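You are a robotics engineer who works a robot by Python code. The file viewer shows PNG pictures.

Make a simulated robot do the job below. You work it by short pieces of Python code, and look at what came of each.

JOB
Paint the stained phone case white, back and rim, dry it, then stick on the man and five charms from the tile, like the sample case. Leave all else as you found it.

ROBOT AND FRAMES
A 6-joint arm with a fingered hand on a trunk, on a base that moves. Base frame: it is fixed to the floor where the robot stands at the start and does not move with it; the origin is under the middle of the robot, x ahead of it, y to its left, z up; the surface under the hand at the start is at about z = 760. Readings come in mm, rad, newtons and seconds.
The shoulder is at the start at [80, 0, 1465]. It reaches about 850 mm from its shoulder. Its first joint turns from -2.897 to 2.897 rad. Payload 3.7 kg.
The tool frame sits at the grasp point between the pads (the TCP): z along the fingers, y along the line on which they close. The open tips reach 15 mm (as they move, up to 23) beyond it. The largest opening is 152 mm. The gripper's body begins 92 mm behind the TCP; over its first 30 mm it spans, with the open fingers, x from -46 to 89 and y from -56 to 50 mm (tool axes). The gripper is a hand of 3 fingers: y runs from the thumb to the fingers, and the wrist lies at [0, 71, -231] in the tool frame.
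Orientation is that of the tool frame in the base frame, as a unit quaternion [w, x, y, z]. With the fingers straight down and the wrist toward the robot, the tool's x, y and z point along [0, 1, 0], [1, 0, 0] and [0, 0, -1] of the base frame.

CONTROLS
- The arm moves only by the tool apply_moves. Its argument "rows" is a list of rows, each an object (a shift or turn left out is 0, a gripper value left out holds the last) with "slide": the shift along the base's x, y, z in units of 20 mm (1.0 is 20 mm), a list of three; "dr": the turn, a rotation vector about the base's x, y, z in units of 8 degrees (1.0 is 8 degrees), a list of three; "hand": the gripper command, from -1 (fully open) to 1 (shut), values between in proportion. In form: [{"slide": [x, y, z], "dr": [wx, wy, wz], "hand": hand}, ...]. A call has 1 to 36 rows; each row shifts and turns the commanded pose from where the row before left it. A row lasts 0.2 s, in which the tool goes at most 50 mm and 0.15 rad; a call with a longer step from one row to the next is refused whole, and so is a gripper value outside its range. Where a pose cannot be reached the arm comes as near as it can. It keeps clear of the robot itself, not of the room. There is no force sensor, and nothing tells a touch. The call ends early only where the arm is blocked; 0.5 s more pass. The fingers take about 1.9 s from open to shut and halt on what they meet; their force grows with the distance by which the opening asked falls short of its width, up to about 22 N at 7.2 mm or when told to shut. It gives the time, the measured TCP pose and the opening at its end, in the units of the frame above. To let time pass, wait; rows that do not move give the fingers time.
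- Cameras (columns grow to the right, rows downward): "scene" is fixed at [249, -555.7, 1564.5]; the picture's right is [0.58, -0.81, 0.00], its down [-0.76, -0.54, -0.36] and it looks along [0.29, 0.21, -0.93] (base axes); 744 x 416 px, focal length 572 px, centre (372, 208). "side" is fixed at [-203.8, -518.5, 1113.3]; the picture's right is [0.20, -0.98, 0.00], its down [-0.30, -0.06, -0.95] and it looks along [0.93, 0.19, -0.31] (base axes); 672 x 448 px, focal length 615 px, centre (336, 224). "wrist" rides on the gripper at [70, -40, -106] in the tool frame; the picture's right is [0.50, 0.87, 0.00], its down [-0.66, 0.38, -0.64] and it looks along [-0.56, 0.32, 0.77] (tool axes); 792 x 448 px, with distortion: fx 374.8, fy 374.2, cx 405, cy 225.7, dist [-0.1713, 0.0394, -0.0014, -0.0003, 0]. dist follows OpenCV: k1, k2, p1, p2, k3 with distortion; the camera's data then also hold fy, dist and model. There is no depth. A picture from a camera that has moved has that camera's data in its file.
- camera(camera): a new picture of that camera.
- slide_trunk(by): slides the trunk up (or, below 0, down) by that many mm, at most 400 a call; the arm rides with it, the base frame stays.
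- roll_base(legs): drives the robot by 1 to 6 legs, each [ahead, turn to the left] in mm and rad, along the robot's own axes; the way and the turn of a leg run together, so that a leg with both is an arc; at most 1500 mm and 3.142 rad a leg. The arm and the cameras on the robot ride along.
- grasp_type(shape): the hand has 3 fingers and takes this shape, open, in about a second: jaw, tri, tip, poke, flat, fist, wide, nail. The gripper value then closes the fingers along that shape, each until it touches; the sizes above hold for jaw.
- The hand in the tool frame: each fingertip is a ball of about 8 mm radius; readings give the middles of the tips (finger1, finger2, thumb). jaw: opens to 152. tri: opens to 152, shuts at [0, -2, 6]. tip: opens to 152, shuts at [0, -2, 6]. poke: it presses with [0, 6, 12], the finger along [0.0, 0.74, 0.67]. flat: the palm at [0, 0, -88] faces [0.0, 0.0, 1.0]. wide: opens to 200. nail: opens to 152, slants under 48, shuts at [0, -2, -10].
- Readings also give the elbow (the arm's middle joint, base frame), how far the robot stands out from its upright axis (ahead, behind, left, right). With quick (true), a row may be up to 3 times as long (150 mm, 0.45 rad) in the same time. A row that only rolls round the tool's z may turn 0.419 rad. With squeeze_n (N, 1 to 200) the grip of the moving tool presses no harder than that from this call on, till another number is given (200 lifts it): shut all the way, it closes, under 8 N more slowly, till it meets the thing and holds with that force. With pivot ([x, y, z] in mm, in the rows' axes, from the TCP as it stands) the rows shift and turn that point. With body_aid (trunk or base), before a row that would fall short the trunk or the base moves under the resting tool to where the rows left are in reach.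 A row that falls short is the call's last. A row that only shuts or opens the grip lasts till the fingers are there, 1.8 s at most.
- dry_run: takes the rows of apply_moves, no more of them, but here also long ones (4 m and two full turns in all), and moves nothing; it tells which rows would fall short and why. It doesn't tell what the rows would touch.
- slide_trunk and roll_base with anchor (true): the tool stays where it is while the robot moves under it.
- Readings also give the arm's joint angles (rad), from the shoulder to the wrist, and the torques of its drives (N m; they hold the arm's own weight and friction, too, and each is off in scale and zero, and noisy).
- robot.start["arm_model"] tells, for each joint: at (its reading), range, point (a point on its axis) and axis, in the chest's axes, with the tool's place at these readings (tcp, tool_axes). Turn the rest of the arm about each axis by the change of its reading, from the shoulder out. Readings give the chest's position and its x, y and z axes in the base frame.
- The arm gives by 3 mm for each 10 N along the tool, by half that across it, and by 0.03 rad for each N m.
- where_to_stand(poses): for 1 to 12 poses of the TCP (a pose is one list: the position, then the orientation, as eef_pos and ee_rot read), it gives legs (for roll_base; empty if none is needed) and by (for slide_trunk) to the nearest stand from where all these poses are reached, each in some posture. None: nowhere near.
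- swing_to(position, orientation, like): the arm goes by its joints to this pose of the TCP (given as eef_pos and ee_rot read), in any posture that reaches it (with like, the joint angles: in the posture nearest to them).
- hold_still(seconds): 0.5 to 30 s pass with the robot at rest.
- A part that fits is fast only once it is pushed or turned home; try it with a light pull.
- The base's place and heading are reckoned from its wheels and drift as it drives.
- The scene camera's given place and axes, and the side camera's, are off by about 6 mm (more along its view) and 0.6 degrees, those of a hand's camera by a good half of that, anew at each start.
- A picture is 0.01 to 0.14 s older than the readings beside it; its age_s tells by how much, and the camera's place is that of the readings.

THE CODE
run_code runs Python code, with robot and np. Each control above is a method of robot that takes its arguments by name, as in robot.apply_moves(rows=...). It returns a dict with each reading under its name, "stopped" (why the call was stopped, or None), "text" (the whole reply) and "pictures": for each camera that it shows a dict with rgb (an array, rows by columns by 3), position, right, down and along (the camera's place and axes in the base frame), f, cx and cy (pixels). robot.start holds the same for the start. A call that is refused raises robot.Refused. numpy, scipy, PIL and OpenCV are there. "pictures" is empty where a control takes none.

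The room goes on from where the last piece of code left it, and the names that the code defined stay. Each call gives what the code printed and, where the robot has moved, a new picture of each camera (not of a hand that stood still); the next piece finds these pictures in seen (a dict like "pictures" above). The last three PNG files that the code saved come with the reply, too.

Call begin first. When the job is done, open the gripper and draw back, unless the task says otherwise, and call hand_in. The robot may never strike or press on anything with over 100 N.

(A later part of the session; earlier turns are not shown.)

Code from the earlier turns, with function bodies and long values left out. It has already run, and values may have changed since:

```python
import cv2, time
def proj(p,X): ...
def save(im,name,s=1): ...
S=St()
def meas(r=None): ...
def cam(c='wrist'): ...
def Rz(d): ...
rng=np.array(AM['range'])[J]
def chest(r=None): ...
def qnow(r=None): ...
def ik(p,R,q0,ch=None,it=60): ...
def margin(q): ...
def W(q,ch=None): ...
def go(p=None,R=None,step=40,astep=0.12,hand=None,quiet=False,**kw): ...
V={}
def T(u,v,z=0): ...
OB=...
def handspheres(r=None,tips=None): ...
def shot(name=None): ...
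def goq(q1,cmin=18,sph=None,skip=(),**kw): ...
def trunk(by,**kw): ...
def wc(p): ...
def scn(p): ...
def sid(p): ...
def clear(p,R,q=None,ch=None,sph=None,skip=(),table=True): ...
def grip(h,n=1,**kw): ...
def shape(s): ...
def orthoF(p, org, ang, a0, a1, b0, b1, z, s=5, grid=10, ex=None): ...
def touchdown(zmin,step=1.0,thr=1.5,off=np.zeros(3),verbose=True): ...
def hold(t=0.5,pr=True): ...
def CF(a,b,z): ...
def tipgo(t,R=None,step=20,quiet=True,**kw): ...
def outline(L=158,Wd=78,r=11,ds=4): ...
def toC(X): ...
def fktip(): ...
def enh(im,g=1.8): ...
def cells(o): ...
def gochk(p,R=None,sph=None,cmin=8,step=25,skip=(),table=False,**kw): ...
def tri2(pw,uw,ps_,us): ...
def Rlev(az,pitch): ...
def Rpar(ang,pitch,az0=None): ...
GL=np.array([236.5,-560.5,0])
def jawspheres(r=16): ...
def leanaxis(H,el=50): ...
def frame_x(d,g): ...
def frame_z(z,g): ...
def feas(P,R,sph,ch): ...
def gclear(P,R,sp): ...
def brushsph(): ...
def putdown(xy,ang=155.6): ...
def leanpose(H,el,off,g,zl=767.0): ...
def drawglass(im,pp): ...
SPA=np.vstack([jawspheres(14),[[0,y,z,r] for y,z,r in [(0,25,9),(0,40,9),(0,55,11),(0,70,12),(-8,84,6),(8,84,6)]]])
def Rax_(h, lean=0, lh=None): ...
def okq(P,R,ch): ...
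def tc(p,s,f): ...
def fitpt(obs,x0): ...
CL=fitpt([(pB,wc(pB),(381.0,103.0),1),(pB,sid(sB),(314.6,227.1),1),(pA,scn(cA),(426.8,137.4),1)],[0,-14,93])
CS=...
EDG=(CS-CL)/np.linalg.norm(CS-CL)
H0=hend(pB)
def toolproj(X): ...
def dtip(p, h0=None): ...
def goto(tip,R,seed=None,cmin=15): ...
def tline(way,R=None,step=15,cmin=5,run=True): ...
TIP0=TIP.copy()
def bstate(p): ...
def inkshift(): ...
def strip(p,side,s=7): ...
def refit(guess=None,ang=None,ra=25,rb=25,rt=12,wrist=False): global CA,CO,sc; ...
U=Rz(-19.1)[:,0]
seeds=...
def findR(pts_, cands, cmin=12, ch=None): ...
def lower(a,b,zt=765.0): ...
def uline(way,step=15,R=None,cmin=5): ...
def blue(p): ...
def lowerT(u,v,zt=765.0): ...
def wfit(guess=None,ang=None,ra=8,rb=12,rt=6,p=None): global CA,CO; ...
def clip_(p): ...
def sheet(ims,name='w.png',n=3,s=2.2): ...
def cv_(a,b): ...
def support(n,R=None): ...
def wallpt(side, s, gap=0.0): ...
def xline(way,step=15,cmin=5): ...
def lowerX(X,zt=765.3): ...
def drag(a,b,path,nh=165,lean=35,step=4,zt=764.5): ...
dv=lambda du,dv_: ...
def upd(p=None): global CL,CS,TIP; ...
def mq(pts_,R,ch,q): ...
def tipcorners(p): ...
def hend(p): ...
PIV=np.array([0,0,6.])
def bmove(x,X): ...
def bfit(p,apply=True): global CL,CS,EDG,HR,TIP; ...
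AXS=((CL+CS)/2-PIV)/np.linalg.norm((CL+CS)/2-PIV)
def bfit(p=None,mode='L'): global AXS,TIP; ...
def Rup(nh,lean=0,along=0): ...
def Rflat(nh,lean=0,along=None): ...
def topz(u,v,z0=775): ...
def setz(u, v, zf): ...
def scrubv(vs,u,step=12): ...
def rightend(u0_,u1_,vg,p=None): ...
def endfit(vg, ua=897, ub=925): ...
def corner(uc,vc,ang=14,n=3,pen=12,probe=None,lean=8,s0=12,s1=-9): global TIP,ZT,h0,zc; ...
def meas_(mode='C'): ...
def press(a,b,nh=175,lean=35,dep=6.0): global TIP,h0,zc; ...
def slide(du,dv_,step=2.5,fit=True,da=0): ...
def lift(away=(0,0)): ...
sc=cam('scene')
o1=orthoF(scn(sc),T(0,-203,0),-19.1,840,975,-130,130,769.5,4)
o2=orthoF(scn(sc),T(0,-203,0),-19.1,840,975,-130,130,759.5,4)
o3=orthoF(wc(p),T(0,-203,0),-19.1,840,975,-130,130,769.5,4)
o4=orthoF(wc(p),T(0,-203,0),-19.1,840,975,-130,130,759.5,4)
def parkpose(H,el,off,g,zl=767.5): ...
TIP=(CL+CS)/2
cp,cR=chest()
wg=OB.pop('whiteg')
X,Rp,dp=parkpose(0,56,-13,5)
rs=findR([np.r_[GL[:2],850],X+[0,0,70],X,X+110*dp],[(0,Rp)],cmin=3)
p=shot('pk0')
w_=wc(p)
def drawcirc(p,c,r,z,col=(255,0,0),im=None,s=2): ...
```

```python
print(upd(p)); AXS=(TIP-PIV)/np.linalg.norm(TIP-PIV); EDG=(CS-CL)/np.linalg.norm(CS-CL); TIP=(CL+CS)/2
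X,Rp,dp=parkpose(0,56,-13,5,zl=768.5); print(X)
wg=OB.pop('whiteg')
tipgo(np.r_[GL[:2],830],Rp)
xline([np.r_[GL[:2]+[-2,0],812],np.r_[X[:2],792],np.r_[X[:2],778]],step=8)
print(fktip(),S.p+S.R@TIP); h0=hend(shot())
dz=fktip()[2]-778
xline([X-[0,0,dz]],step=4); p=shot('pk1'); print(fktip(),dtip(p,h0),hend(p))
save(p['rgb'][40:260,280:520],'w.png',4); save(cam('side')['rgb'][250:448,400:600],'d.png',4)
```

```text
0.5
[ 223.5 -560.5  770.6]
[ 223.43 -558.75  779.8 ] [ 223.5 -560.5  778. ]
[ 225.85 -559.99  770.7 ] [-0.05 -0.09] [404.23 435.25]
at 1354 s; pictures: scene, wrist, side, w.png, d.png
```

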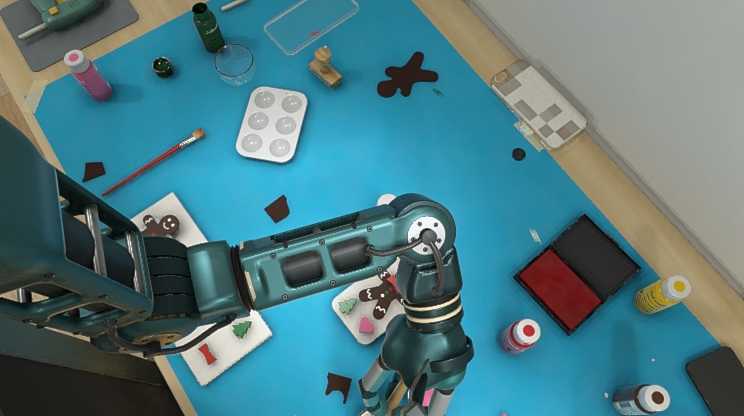

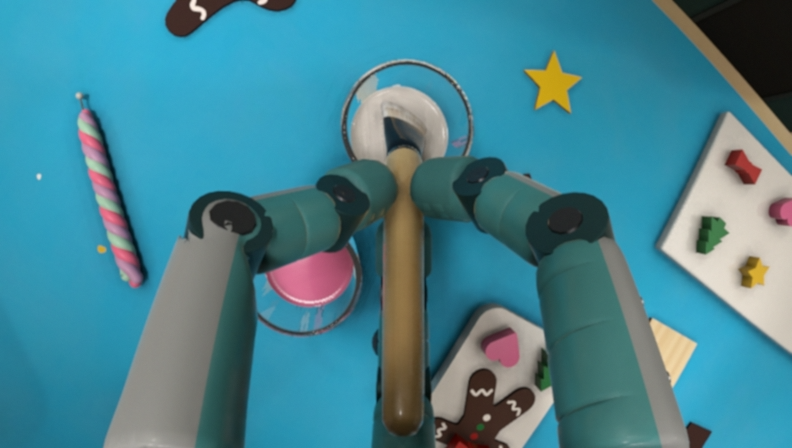

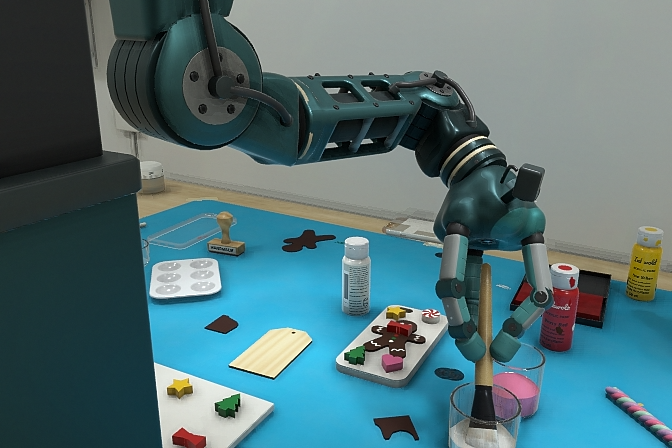

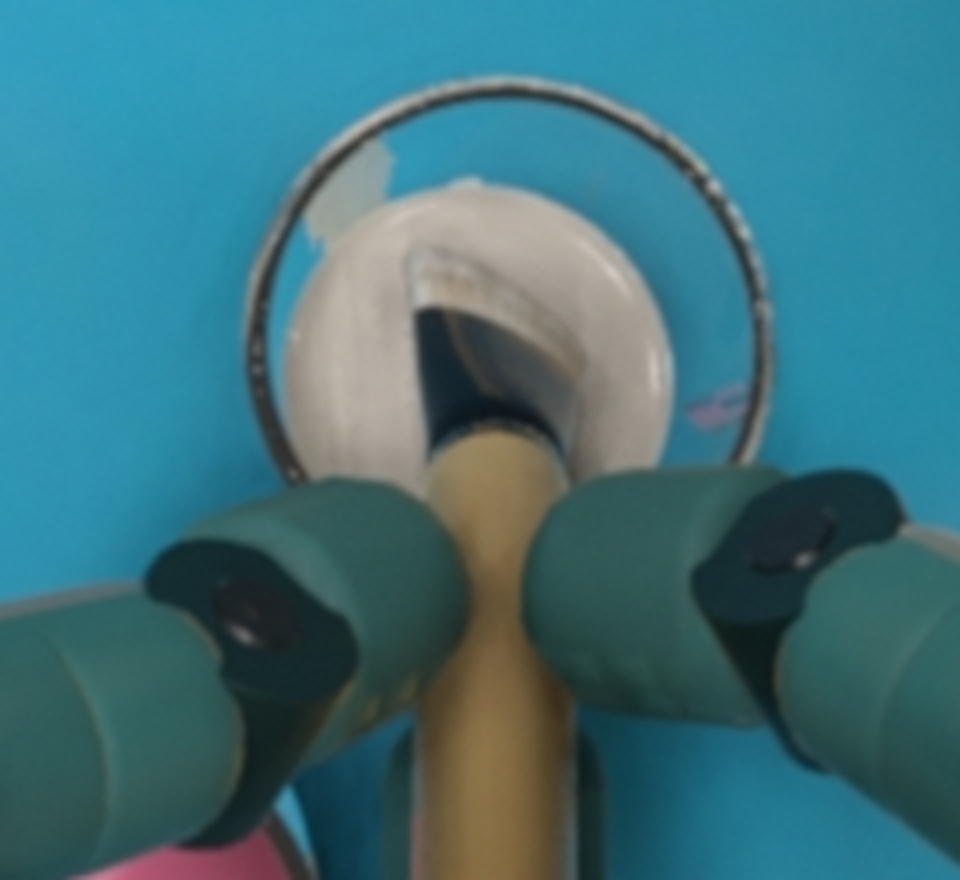

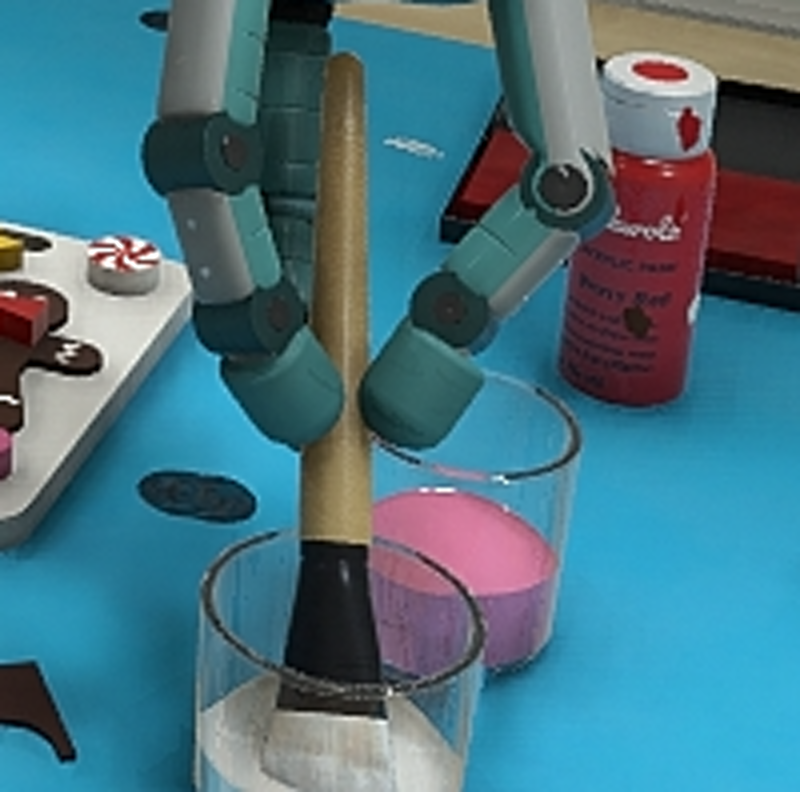

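```python
PK=(S.p.copy(),S.R.copy(),qnow().copy())
ims=[]
for h in (0.8,0.7,0.55):
    grip(h); hold(0.6,False); p=shot(); ims.append(p['rgb'][40:448,260:550])
save(np.hstack(ims),'w.png',1.8); save(cam('side')['rgb'][250:448,400:600],'d.png',4)
```

```text
0.8 gap 13.8 [[12.6, 6.9, 6.0], [-14.0, 7.8, 6.8], [0.4, -14.1, 4.6]] [274.0, -560.2, 843.7]
0.7 gap 23.5 [[15.9, 8.9, 5.4], [-16.1, 9.3, 4.3], [0.2, -17.9, 4.7]] [274.0, -560.2, 843.7]
0.55 gap 34.1 [[21.9, 13.1, 5.8], [-21.7, 12.6, 5.6], [0.0, -25.2, 6.1]] [274.0, -560.1, 843.7]
at 1358 s; pictures: scene, wrist, side, w.png, d.png
```

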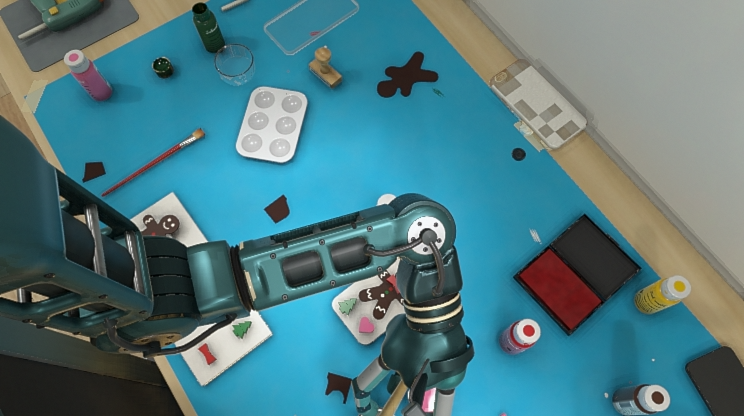

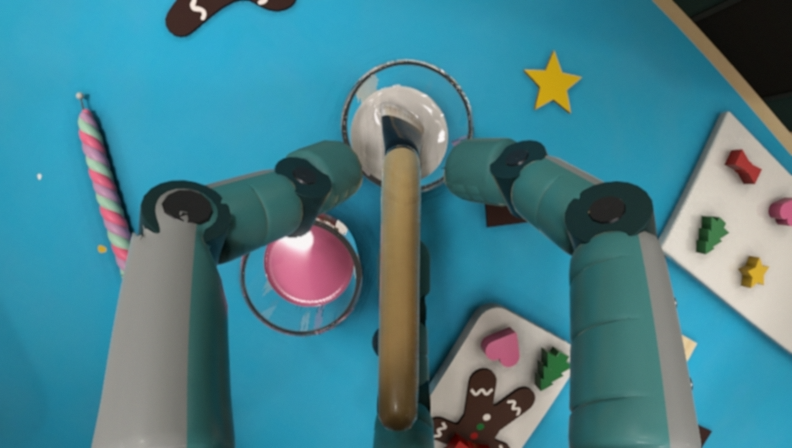

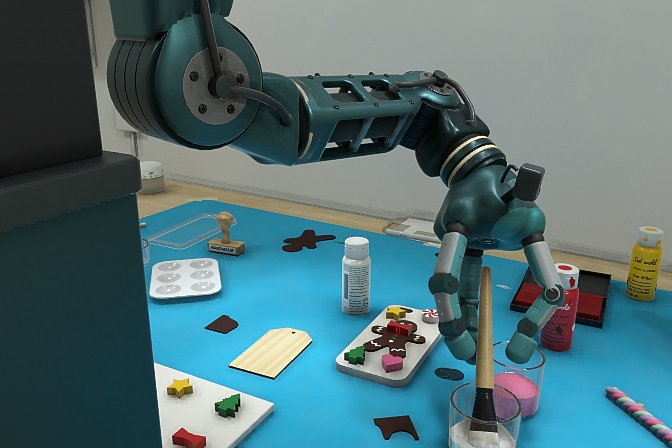

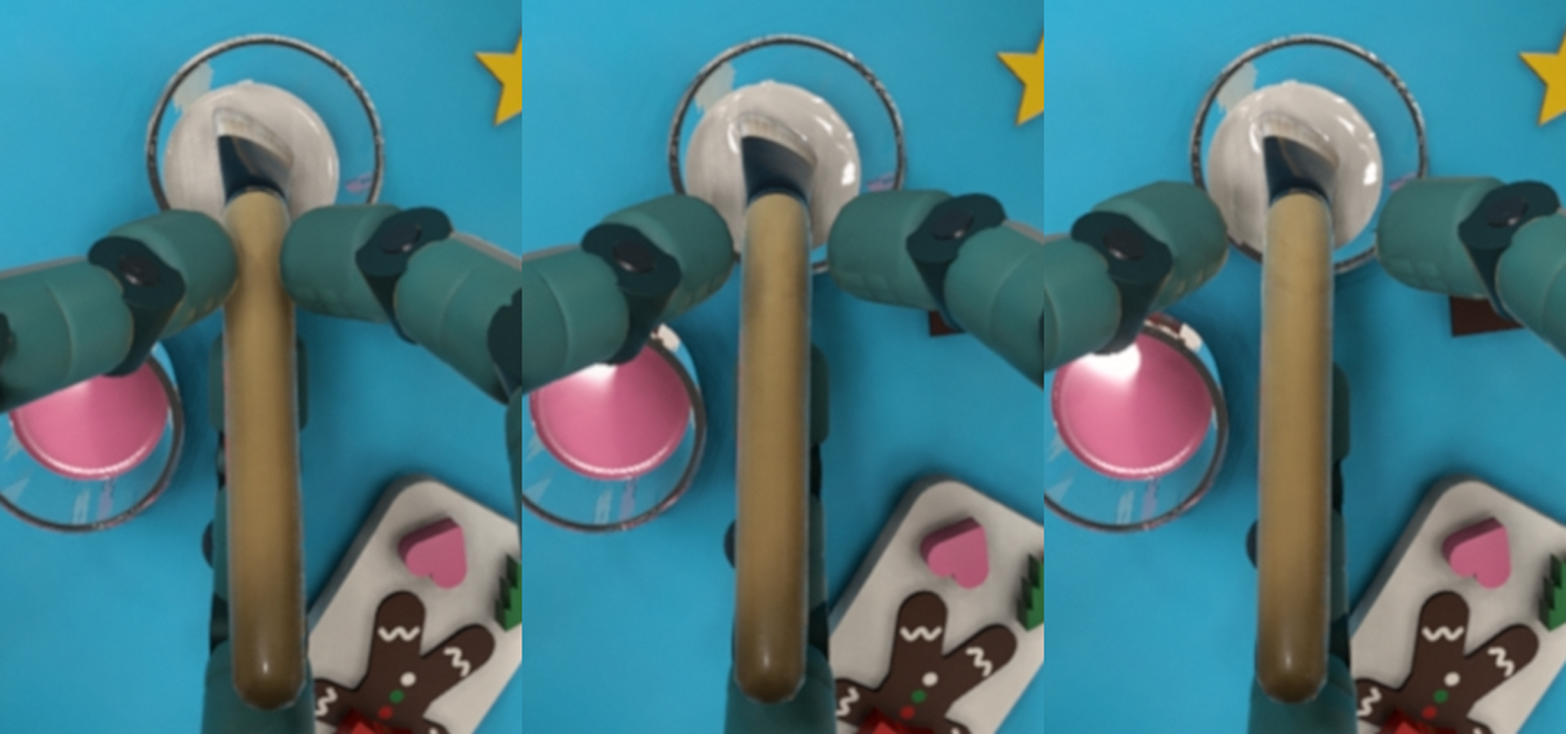

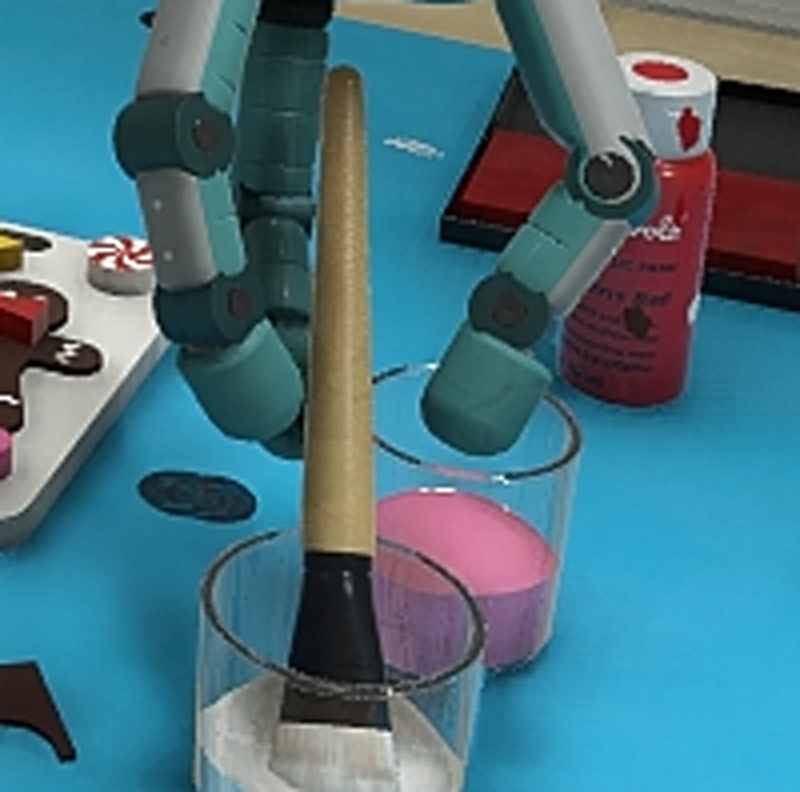

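```python
V['pk2']=shot()
go(S.p-S.R[:,2]*120,step=15,quiet=True)
OB['whiteg']=wg; OB['brush']=(275,-560,52,905)
p=shot('pk3'); save(p,'w.png',1.5)
go(S.p+[40,60,60],step=25,quiet=True)
shape('wide'); S.hand=-1
for h in (-0.9,-0.8,-0.7,-0.6,-1): grip(h); hold(0.5)
```

```text
Traceback (most recent call last):
  File "code212", line 5, in <module>
    go(S.p+[40,60,60],step=25,quiet=True)
    ~~^^^^^^^^^^^^^^^^^^^^^^^^^^^^^^^^^^^
  File "code4", line 34, in go
    if not ok: raise RuntimeError(f'plan fails {info}')
               ^^^^^^^^^^^^^^^^^^^^^^^^^^^^^^^^^^^^^^^^
RuntimeError: plan fails (1, 4, np.float64(0.027), array([ 0.08,  0.11,  1.87, -1.13, -2.01, -2.49]))
at 1360 s; pictures: scene, wrist, side, w.png
```

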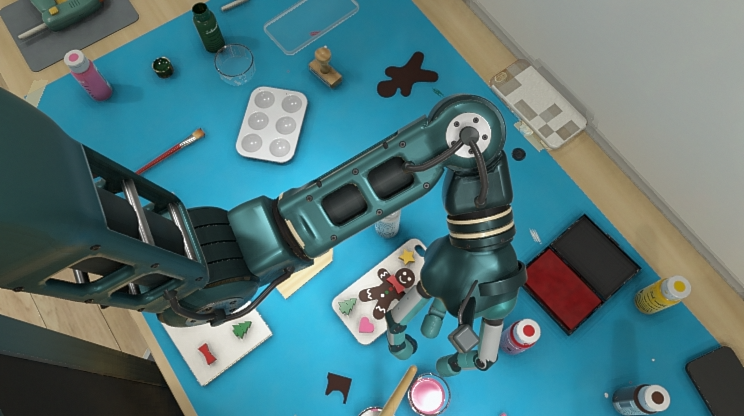

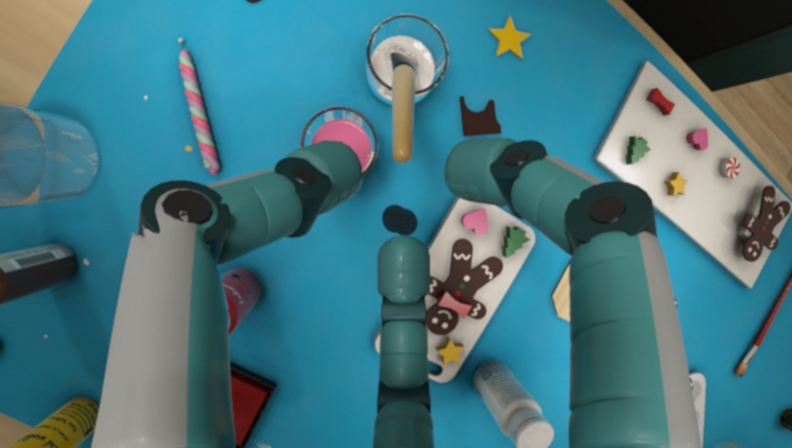

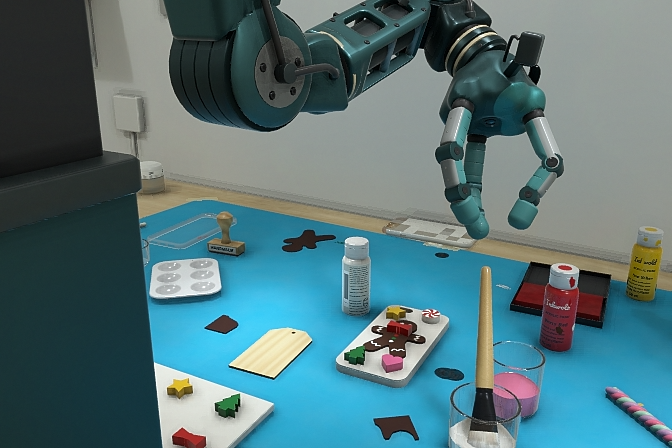

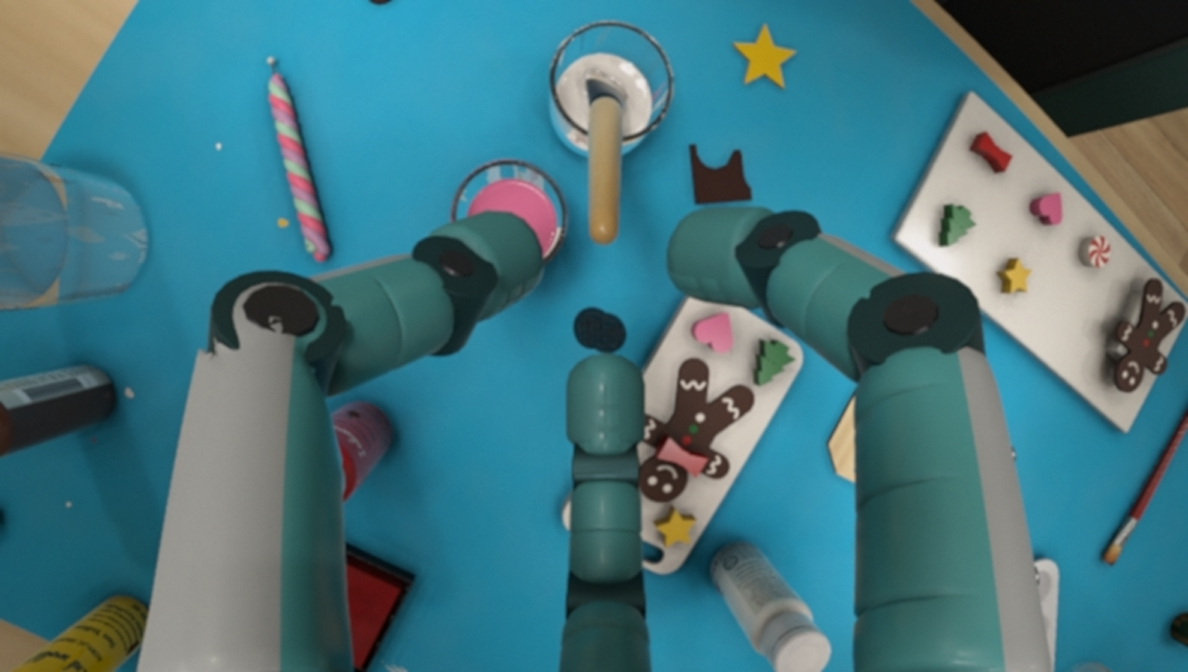

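```python
def widespheres(r=110):
    return handspheres(tips=[[r*.866,r*.5,-9],[-r*.866,r*.5,-9],[0,-r,-9]])
SPW=widespheres()
cp,cR=chest()
for nm,hx in (('thumb',70.9),('f1',190.9),('f2',310.9)):
  for dz in (-160,-100,-40,20):
    ch=(cp+[0,0,dz],cR); R=Rax_(hx); best=None
    for s_ in [qnow()]+seeds:
        q,e=ik(T(848,-203,762),R,s_,ch)
        if e<1e-3 and margin(q)>0.05:
            c=clear(T(848,-203,762),R,q,ch=ch,sph=SPW,table=False)
            # after the quarter turn
            qq=q; ok=0
            for k in range(1,10):
                th=10*k; Cc=T(835,-203,762)+Rz(th)@(-63*U); qq,e2=ik(Cc,Rax_(hx+th),qq,ch)
                if e2>1e-3 or margin(qq)<0.05: break
                ok=th
            print(nm,dz,q,round(margin(q),2),c,'turn',ok); break
```

```text
f1 -160 [-0.18  0.75  0.83 -0.67 -1.36 -1.84] 0.65 (38.0, 'wall', 14) turn 40
f2 -160 [ 0.05  0.71  0.9   0.64 -1.31  1.97] 0.7 (-16.5, 'wall', 25) turn 60
f2 -100 [ 0.05  0.82  0.45  0.73 -1.04  1.73] 0.41 (-16.5, 'wall', 25) turn 40
at 1360 s; pictures: none, as the robot has not moved
```

```python
print(rng)
for nm,hx in (('thumb',70.9),('f1',190.9)):
  for dz in (-140,-180,-220,-260):
    ch=(cp+[0,0,dz],cR); R=Rax_(hx); got=[]
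    for s_ in [qnow()]+seeds:
        q,e=ik(T(848,-203,762),R,s_,ch)
        if e<1e-3 and margin(q)>0.05 and not any(np.abs(q-g).max()<0.1 for g in got):
            got.append(q)
            c=clear(T(848,-203,762),R,q,ch=ch,sph=SPW,table=False)
            qq=q; ok=0; cm=c
            for k in range(1,10):
                th=10*k; Cc=T(830,-203,765)+Rz(th)@(-63*U); q2,e2=ik(Cc,Rax_(hx+th),qq,ch)
                if e2>1e-3 or margin(q2)<0.05: break
                ok=th; qq=q2; cm=min(cm,clear(Cc,Rax_(hx+th),qq,ch=ch,sph=SPW,table=False))
            print(nm,dz,q,round(margin(q),2),c,'turn',ok,qq,cm)
```

```text
[[-2.86  2.86]
 [-1.15  2.16]
 [ 0.03  2.57]
 [-2.86  2.86]
 [-2.01  0.96]
 [-3.    3.  ]]
f1 -140 [-0.18  0.77  0.71 -0.68 -1.28 -1.78] 0.67 (38.0, 'wall', 14) turn 40 [-0.04  0.36  1.46 -0.27 -1.17 -2.73] (38.0, 'wall', 14)
f1 -180 [-0.18  0.74  0.92 -0.66 -1.42 -1.89] 0.58 (38.0, 'wall', 14) turn 40 [-0.04  0.38  1.58 -0.26 -1.31 -2.77] (31.6, 'white', 28)
f1 -220 [-0.18  0.75  1.06 -0.65 -1.54 -1.98] 0.47 (36.1, 'white', 27) turn 40 [-0.04  0.42  1.68 -0.25 -1.44 -2.8 ] (5.3, 'white', 28)
f1 -260 [-0.18  0.77  1.16 -0.65 -1.64 -2.06] 0.36 (3.9, 'white', 27) turn 40 [-0.04  0.47  1.76 -0.25 -1.57 -2.84] (-20.2, 'white', 28)
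at 1360 s; pictures: none, as the robot has not moved
```

```python
RW=Rax_(190.9); ch=(cp+[0,0,-160],cR)
q,e=ik(T(846,-203,815),RW,np.array([-0.18,0.75,0.83,-0.67,-1.36,-1.84]),ch); print(q,e); assert e<1e-3
goq(q,quiet=True)
shape('wide'); S.hand=-1
for h in (-0.9,-0.8,-0.7,-1): grip(h); hold(0.5)
print(clear(S.p-[0,0,160],S.R,qnow(),ch=ch))
trunk(-160)
p=shot('wp0'); save(p,'w.png',1.5)
```

```text
[-0.18  0.74  1.06 -0.65 -1.53 -1.97] 1.1872401883973227e-05
wide 161.4 [[92.9, 53.2, -7.0], [-93.4, 53.8, -7.1], [0.7, -101.0, -5.2]]
-0.9 gap 190.9 [[88.0, 51.0, -5.7], [-89.3, 50.9, -6.3], [-0.3, -103.2, -5.7]] [733.1, -469.2, 977.6]
hold 1365.5 191.2 [[88.0, 51.0, -5.7], [-89.3, 52.2, -5.9], [0.2, -103.2, -6.9]] [733.1, -469.3, 977.6] [0.47, 16.15, -0.07, 5.08, -0.61, 0.25, -0.06]
-0.8 gap 182.3 [[84.2, 49.2, -3.3], [-86.0, 49.3, -2.1], [0.0, -97.0, -2.7]] [733.1, -469.2, 977.6]
hold 1367.1 181.5 [[85.5, 49.3, -3.3], [-86.0, 49.3, -2.1], [0.0, -97.0, -2.7]] [733.1, -469.2, 977.6] [0.57, 16.2, -0.1, 5.11, -0.59, 0.24, -0.07]
-0.7 gap 169.5 [[79.0, 45.5, 2.7], [-80.3, 46.1, 1.3], [0.3, -93.8, 0.2]] [733.1, -469.2, 977.6]
hold 1368.7 169.0 [[80.0, 46.7, 0.8], [-80.7, 46.9, 0.5], [0.3, -93.8, 0.2]] [733.1, -469.3, 977.6] [0.42, 16.16, -0.02, 5.1, -0.61, 0.23, -0.07]
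-1 gap 198.5 [[94.9, 54.7, -9.5], [-93.2, 54.3, -9.7], [-0.3, -109.0, -11.5]] [733.1, -469.2, 977.6]
hold 1370.2 198.5 [[94.9, 54.7, -9.5], [-93.2, 54.3, -9.7], [-0.3, -109.0, -11.5]] [733.1, -469.2, 977.6] [0.49, 16.17, 0.02, 5.13, -0.61, 0.24, -0.06]
(40.3, 'wall', 14)
trunk [131.6, -296.3, 1251.8] [732.7, -467.9, 818.1] None
at 1372 s; pictures: scene, wrist, side, w.png
```

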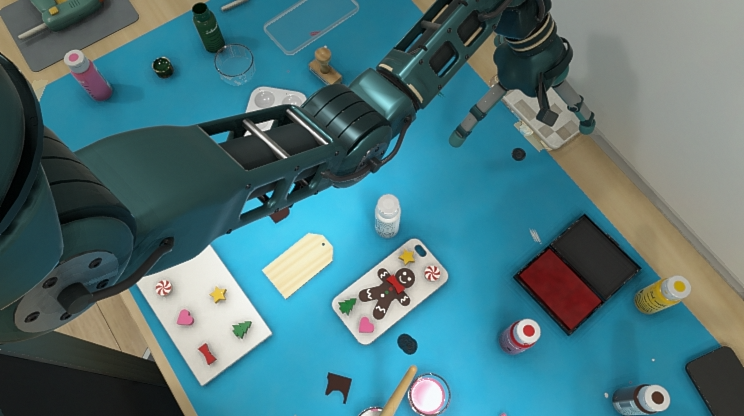

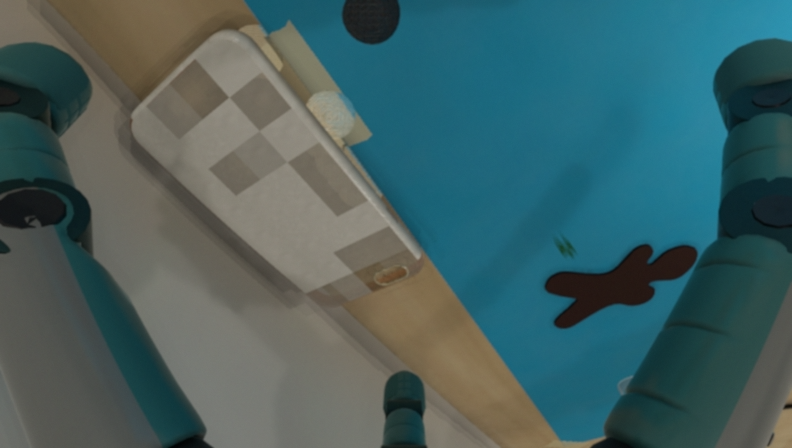

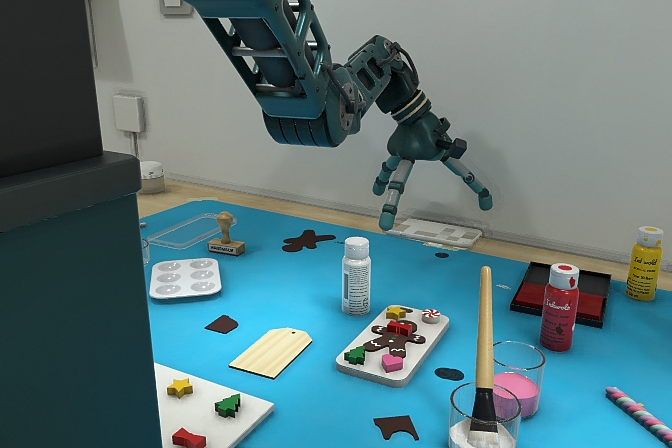

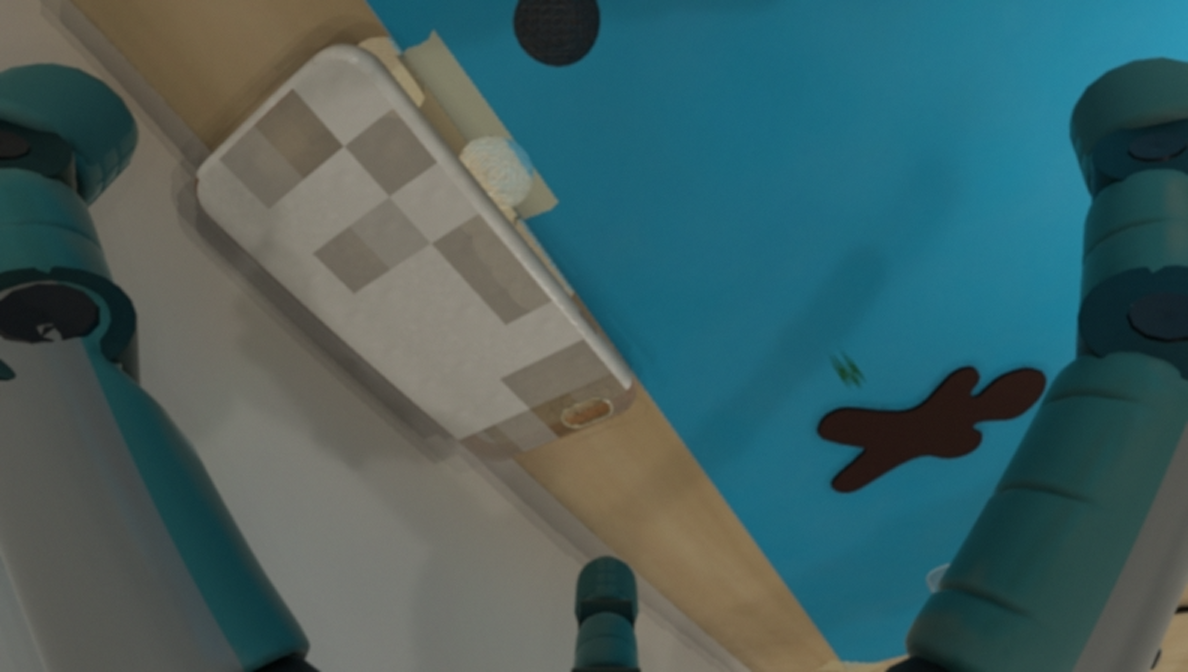

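```python
import time
w_=wc(p); o=orthoF(w_,T(0,-203,0),-19.1,850,965,-100,100,769.5,5); save(enh(o,1.3),'o.png')
def look_(): return np.mean([shot()['rgb'].astype(np.float32) for _ in range(3)],0)
L=[(S.last['t'],look_())]
t0=time.time()
for k in range(5):
    hold(30,False); hold(30,False); L.append((S.last['t'],look_()))
    if time.time()-t0>200: break
print(time.time()-t0, [l[0] for l in L])
ims=[np.clip(128+6*(l[1]-L[0][1]*l[1].mean()/L[0][1].mean()),0,255).astype(np.uint8)[0:320,110:450] for l in L[1:]]
sheet([L[-1][1].astype(np.uint8)[0:320,110:450]]+ims,s=1.4)
```

```text
198.98251461982727 [1372.4, 1432.4, 1492.4, 1552.4, 1612.4, 1672.4]
at 1672 s; pictures: scene, wrist, side, o.png, w.png
```

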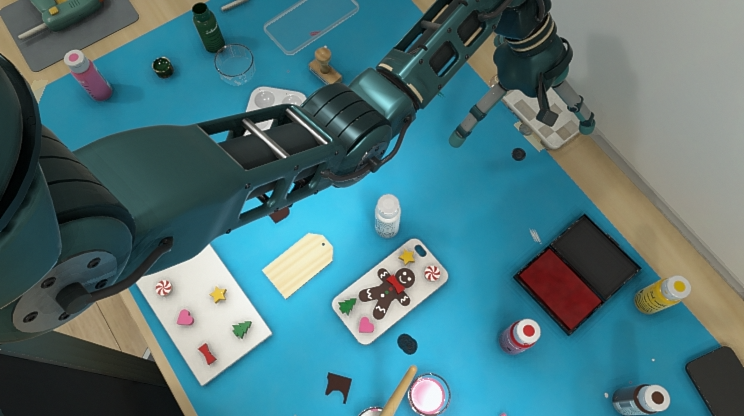

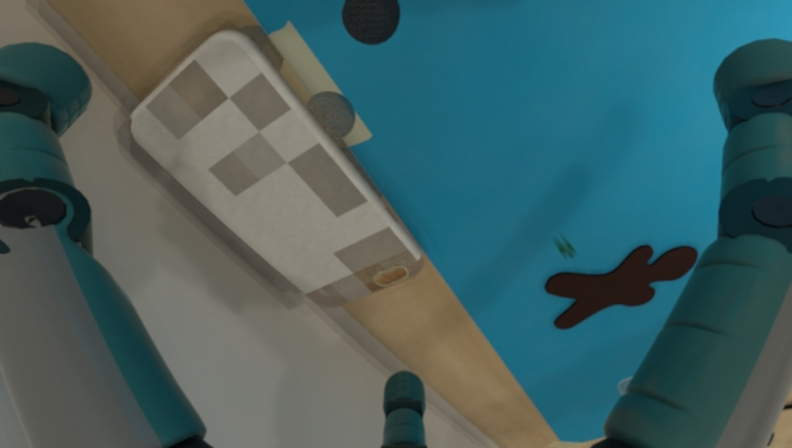

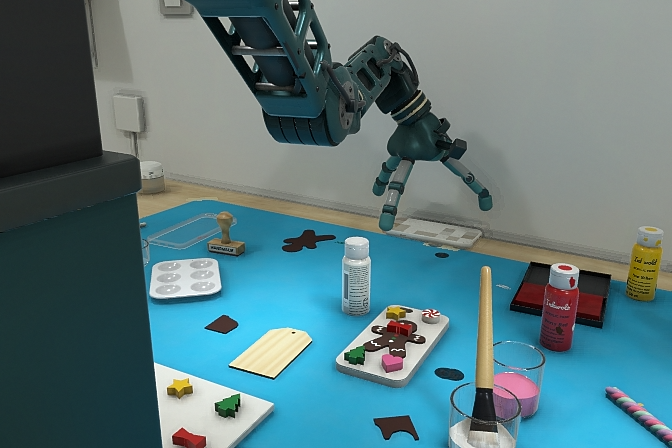

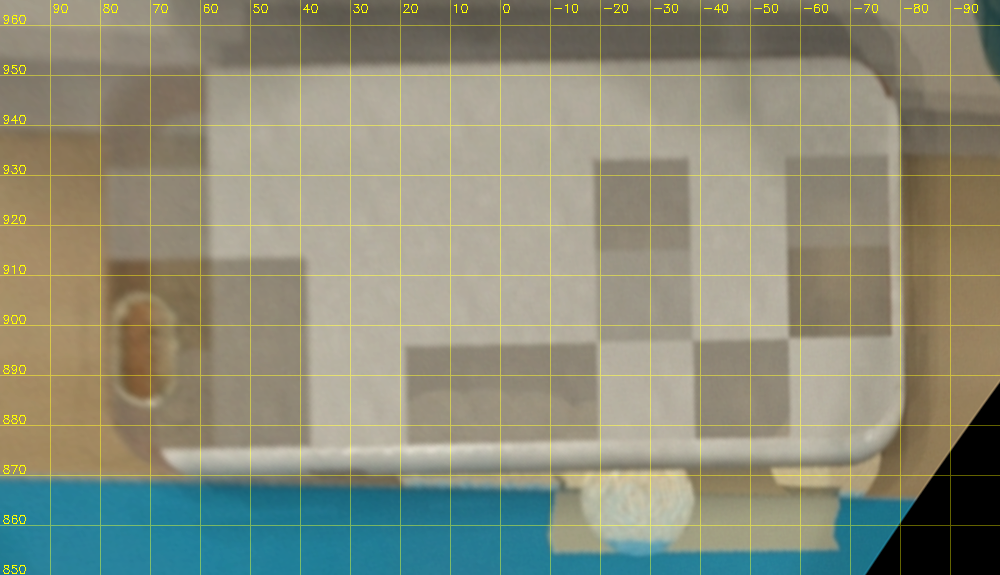

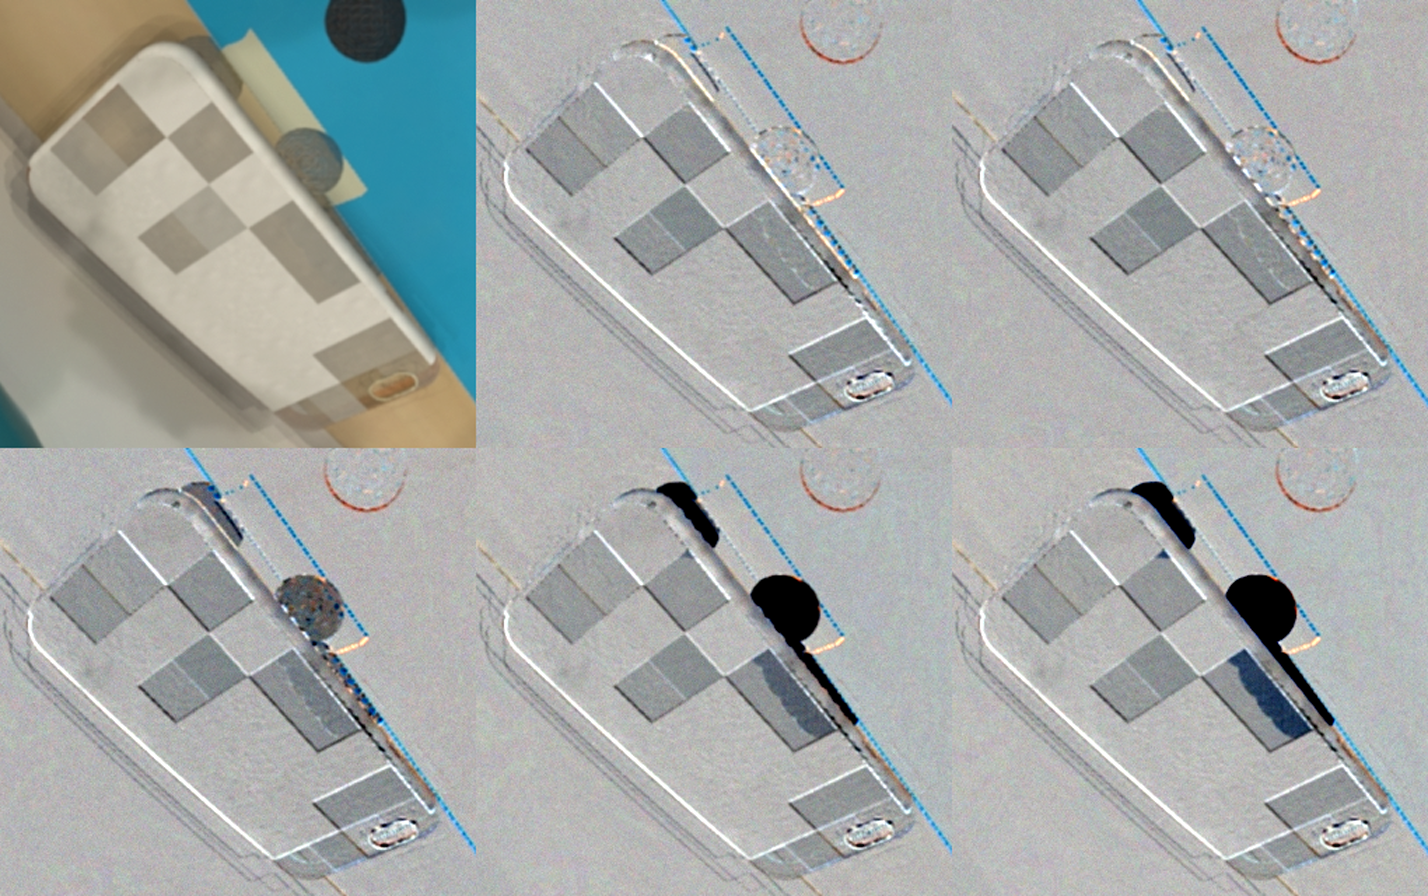

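```python
CO=T(914,-203.5,0); CA=72.1
RW=Rax_(CA+120); P=CF(0,61,0)
gochk(P+[0,0,790],RW,sph=SPW,cmin=10)
gochk(P+[0,0,775],sph=SPW,step=8)
p=shot('wp1'); w_=wc(p); print(S.p,S.last['eef_pos'],W(qnow())[0])
def marks(p,Xs,s=2,im=None,col=(255,0,0)):
    im=cv2.resize(p['rgb'],None,fx=s,fy=s,interpolation=cv2.INTER_CUBIC) if im is None else im
    for x in proj(p,np.array(Xs,float)): cv2.circle(im,(int((x[0]+.5)*s),int((x[1]+.5)*s)),2,col,-1)
    return im
Po,No=outline()
im=marks(w_,[CF(a,b,769.5) for a,b in Po[::2]])
pm,Rm=meas(S.last); ft=pm+np.array(S.last['fingertips'])@Rm.T; print([toC(f) for f in ft])
save(enh(marks(w_,ft,im=im,col=(255,255,0)),1.3),'w.png')
```

```text
[ 739.05 -472.63  775.  ] [737.4, -472.0, 773.5] [ 736.34 -472.05  774.18]
[array([ -0.1 , 172.27, 783.31]), array([ 93.82,   9.29, 782.72]), array([-94.05,   7.85, 785.17])]
at 1674 s; pictures: scene, wrist, side, w.png
```

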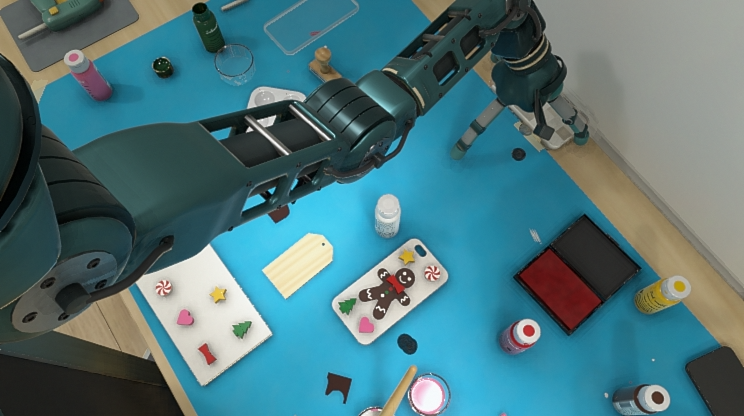

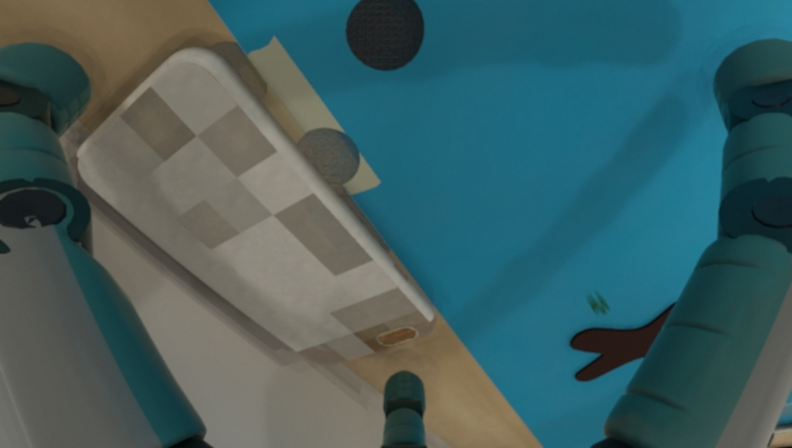

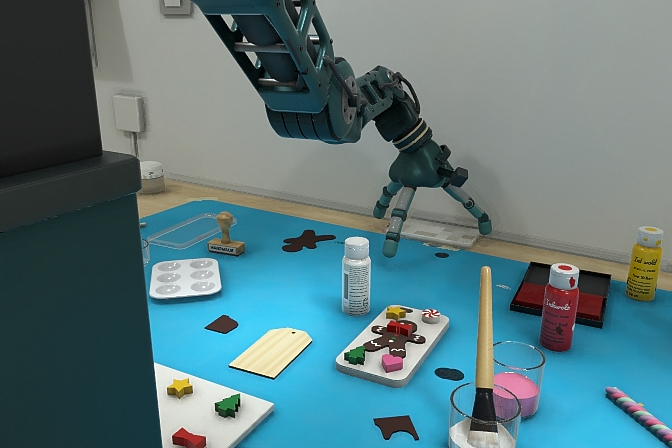

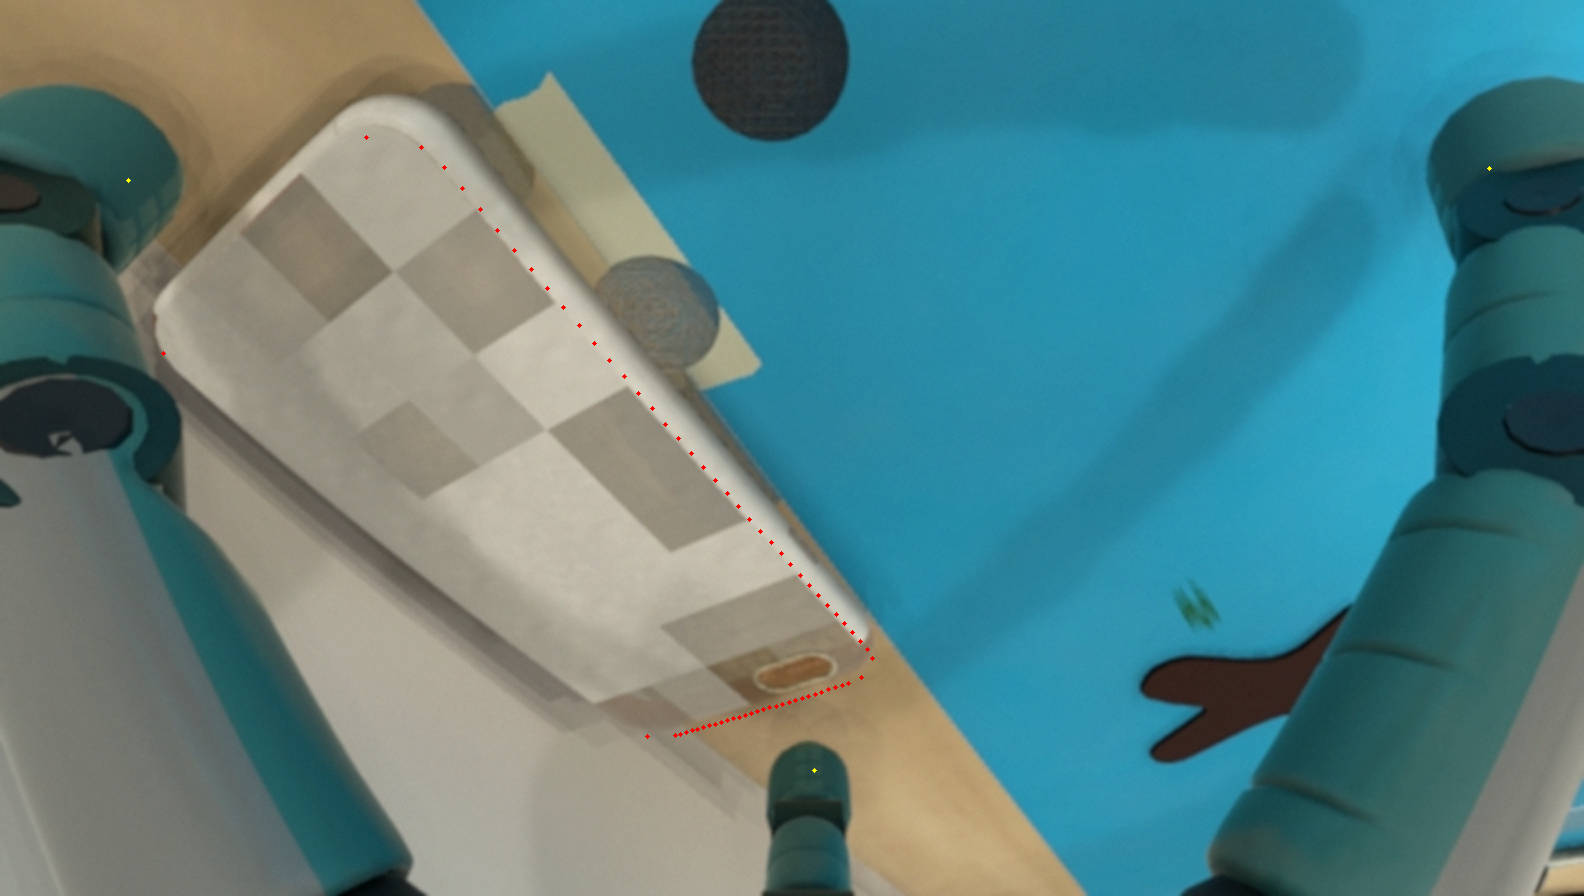

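```python
go(np.r_[S.p[:2],767],step=4,quiet=True)
grip(-0.92,squeeze_n=4); hold(0.6)
print(touchdown(760,1.0,1.8))
go(S.p+[0,0,1.0],quiet=True)
p0=shot()
grip(-0.82); hold(1.0)
p=shot('wp2'); save(enh(np.vstack([p0['rgb'],p['rgb']]),1.4),'w.png',1.3)
pm,Rm=meas(S.last); ft=pm+np.array(S.last['fingertips'])@Rm.T; print([toC(f) for f in ft])
```

```text
-0.92 gap 191.4 [[90.2, 51.5, -5.6], [-88.7, 51.2, -5.1], [0.4, -104.3, -7.7]] [738.3, -472.7, 766.6]
hold 1676.5 191.8 [[89.2, 51.9, -6.1], [-90.5, 52.6, -6.5], [0.3, -103.4, -7.0]] [738.3, -472.7, 766.7] [0.49, 16.45, -0.04, 5.05, -0.62, 0.19, -0.06]
z 766.0 meas 766.1 fk 765.5 F -0.46 [ 0.24 16.16  5.34 -0.67  0.26 -0.02]
z 765.0 meas 764.6 fk 765.1 F -0.13 [ 0.44 16.83  5.   -0.65  0.24 -0.04]
z 764.0 meas 763.0 fk 763.7 F -0.11 [ 0.44 16.87  5.   -0.65  0.24 -0.05]
z 763.0 meas 763.1 fk 763.8 F 0.26 [ 0.44 16.4   5.24 -0.61  0.16 -0.09]
z 762.0 meas 761.5 fk 762.2 F 0.34 [ 0.35 16.6   4.98 -0.6   0.21 -0.04]
z 761.0 meas 761.6 fk 761.2 F 0.37 [ 0.62 15.91  5.3  -0.58  0.16 -0.1 ]
z 760.0 meas 759.5 fk 759.6 F 1.36 [ 0.61 16.04  4.63 -0.47  0.18 -0.09]
False
-0.82 gap 185.3 [[86.1, 49.8, -4.3], [-86.6, 50.1, -4.4], [0.0, -100.5, -3.7]] [740.3, -471.3, 762.0]
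hold 1682.7 185.1 [[86.1, 49.8, -4.3], [-87.2, 50.4, -4.1], [0.0, -100.5, -3.7]] [740.4, -471.3, 762.0] [0.57, 14.34, -0.02, 4.36, -0.41, 0.26, -0.02]
[array([  2.05, 159.58, 766.4 ]), array([ 88.79,   9.55, 765.82]), array([-85.49,  10.12, 765.88])]
at 1683 s; pictures: scene, wrist, side, w.png
```

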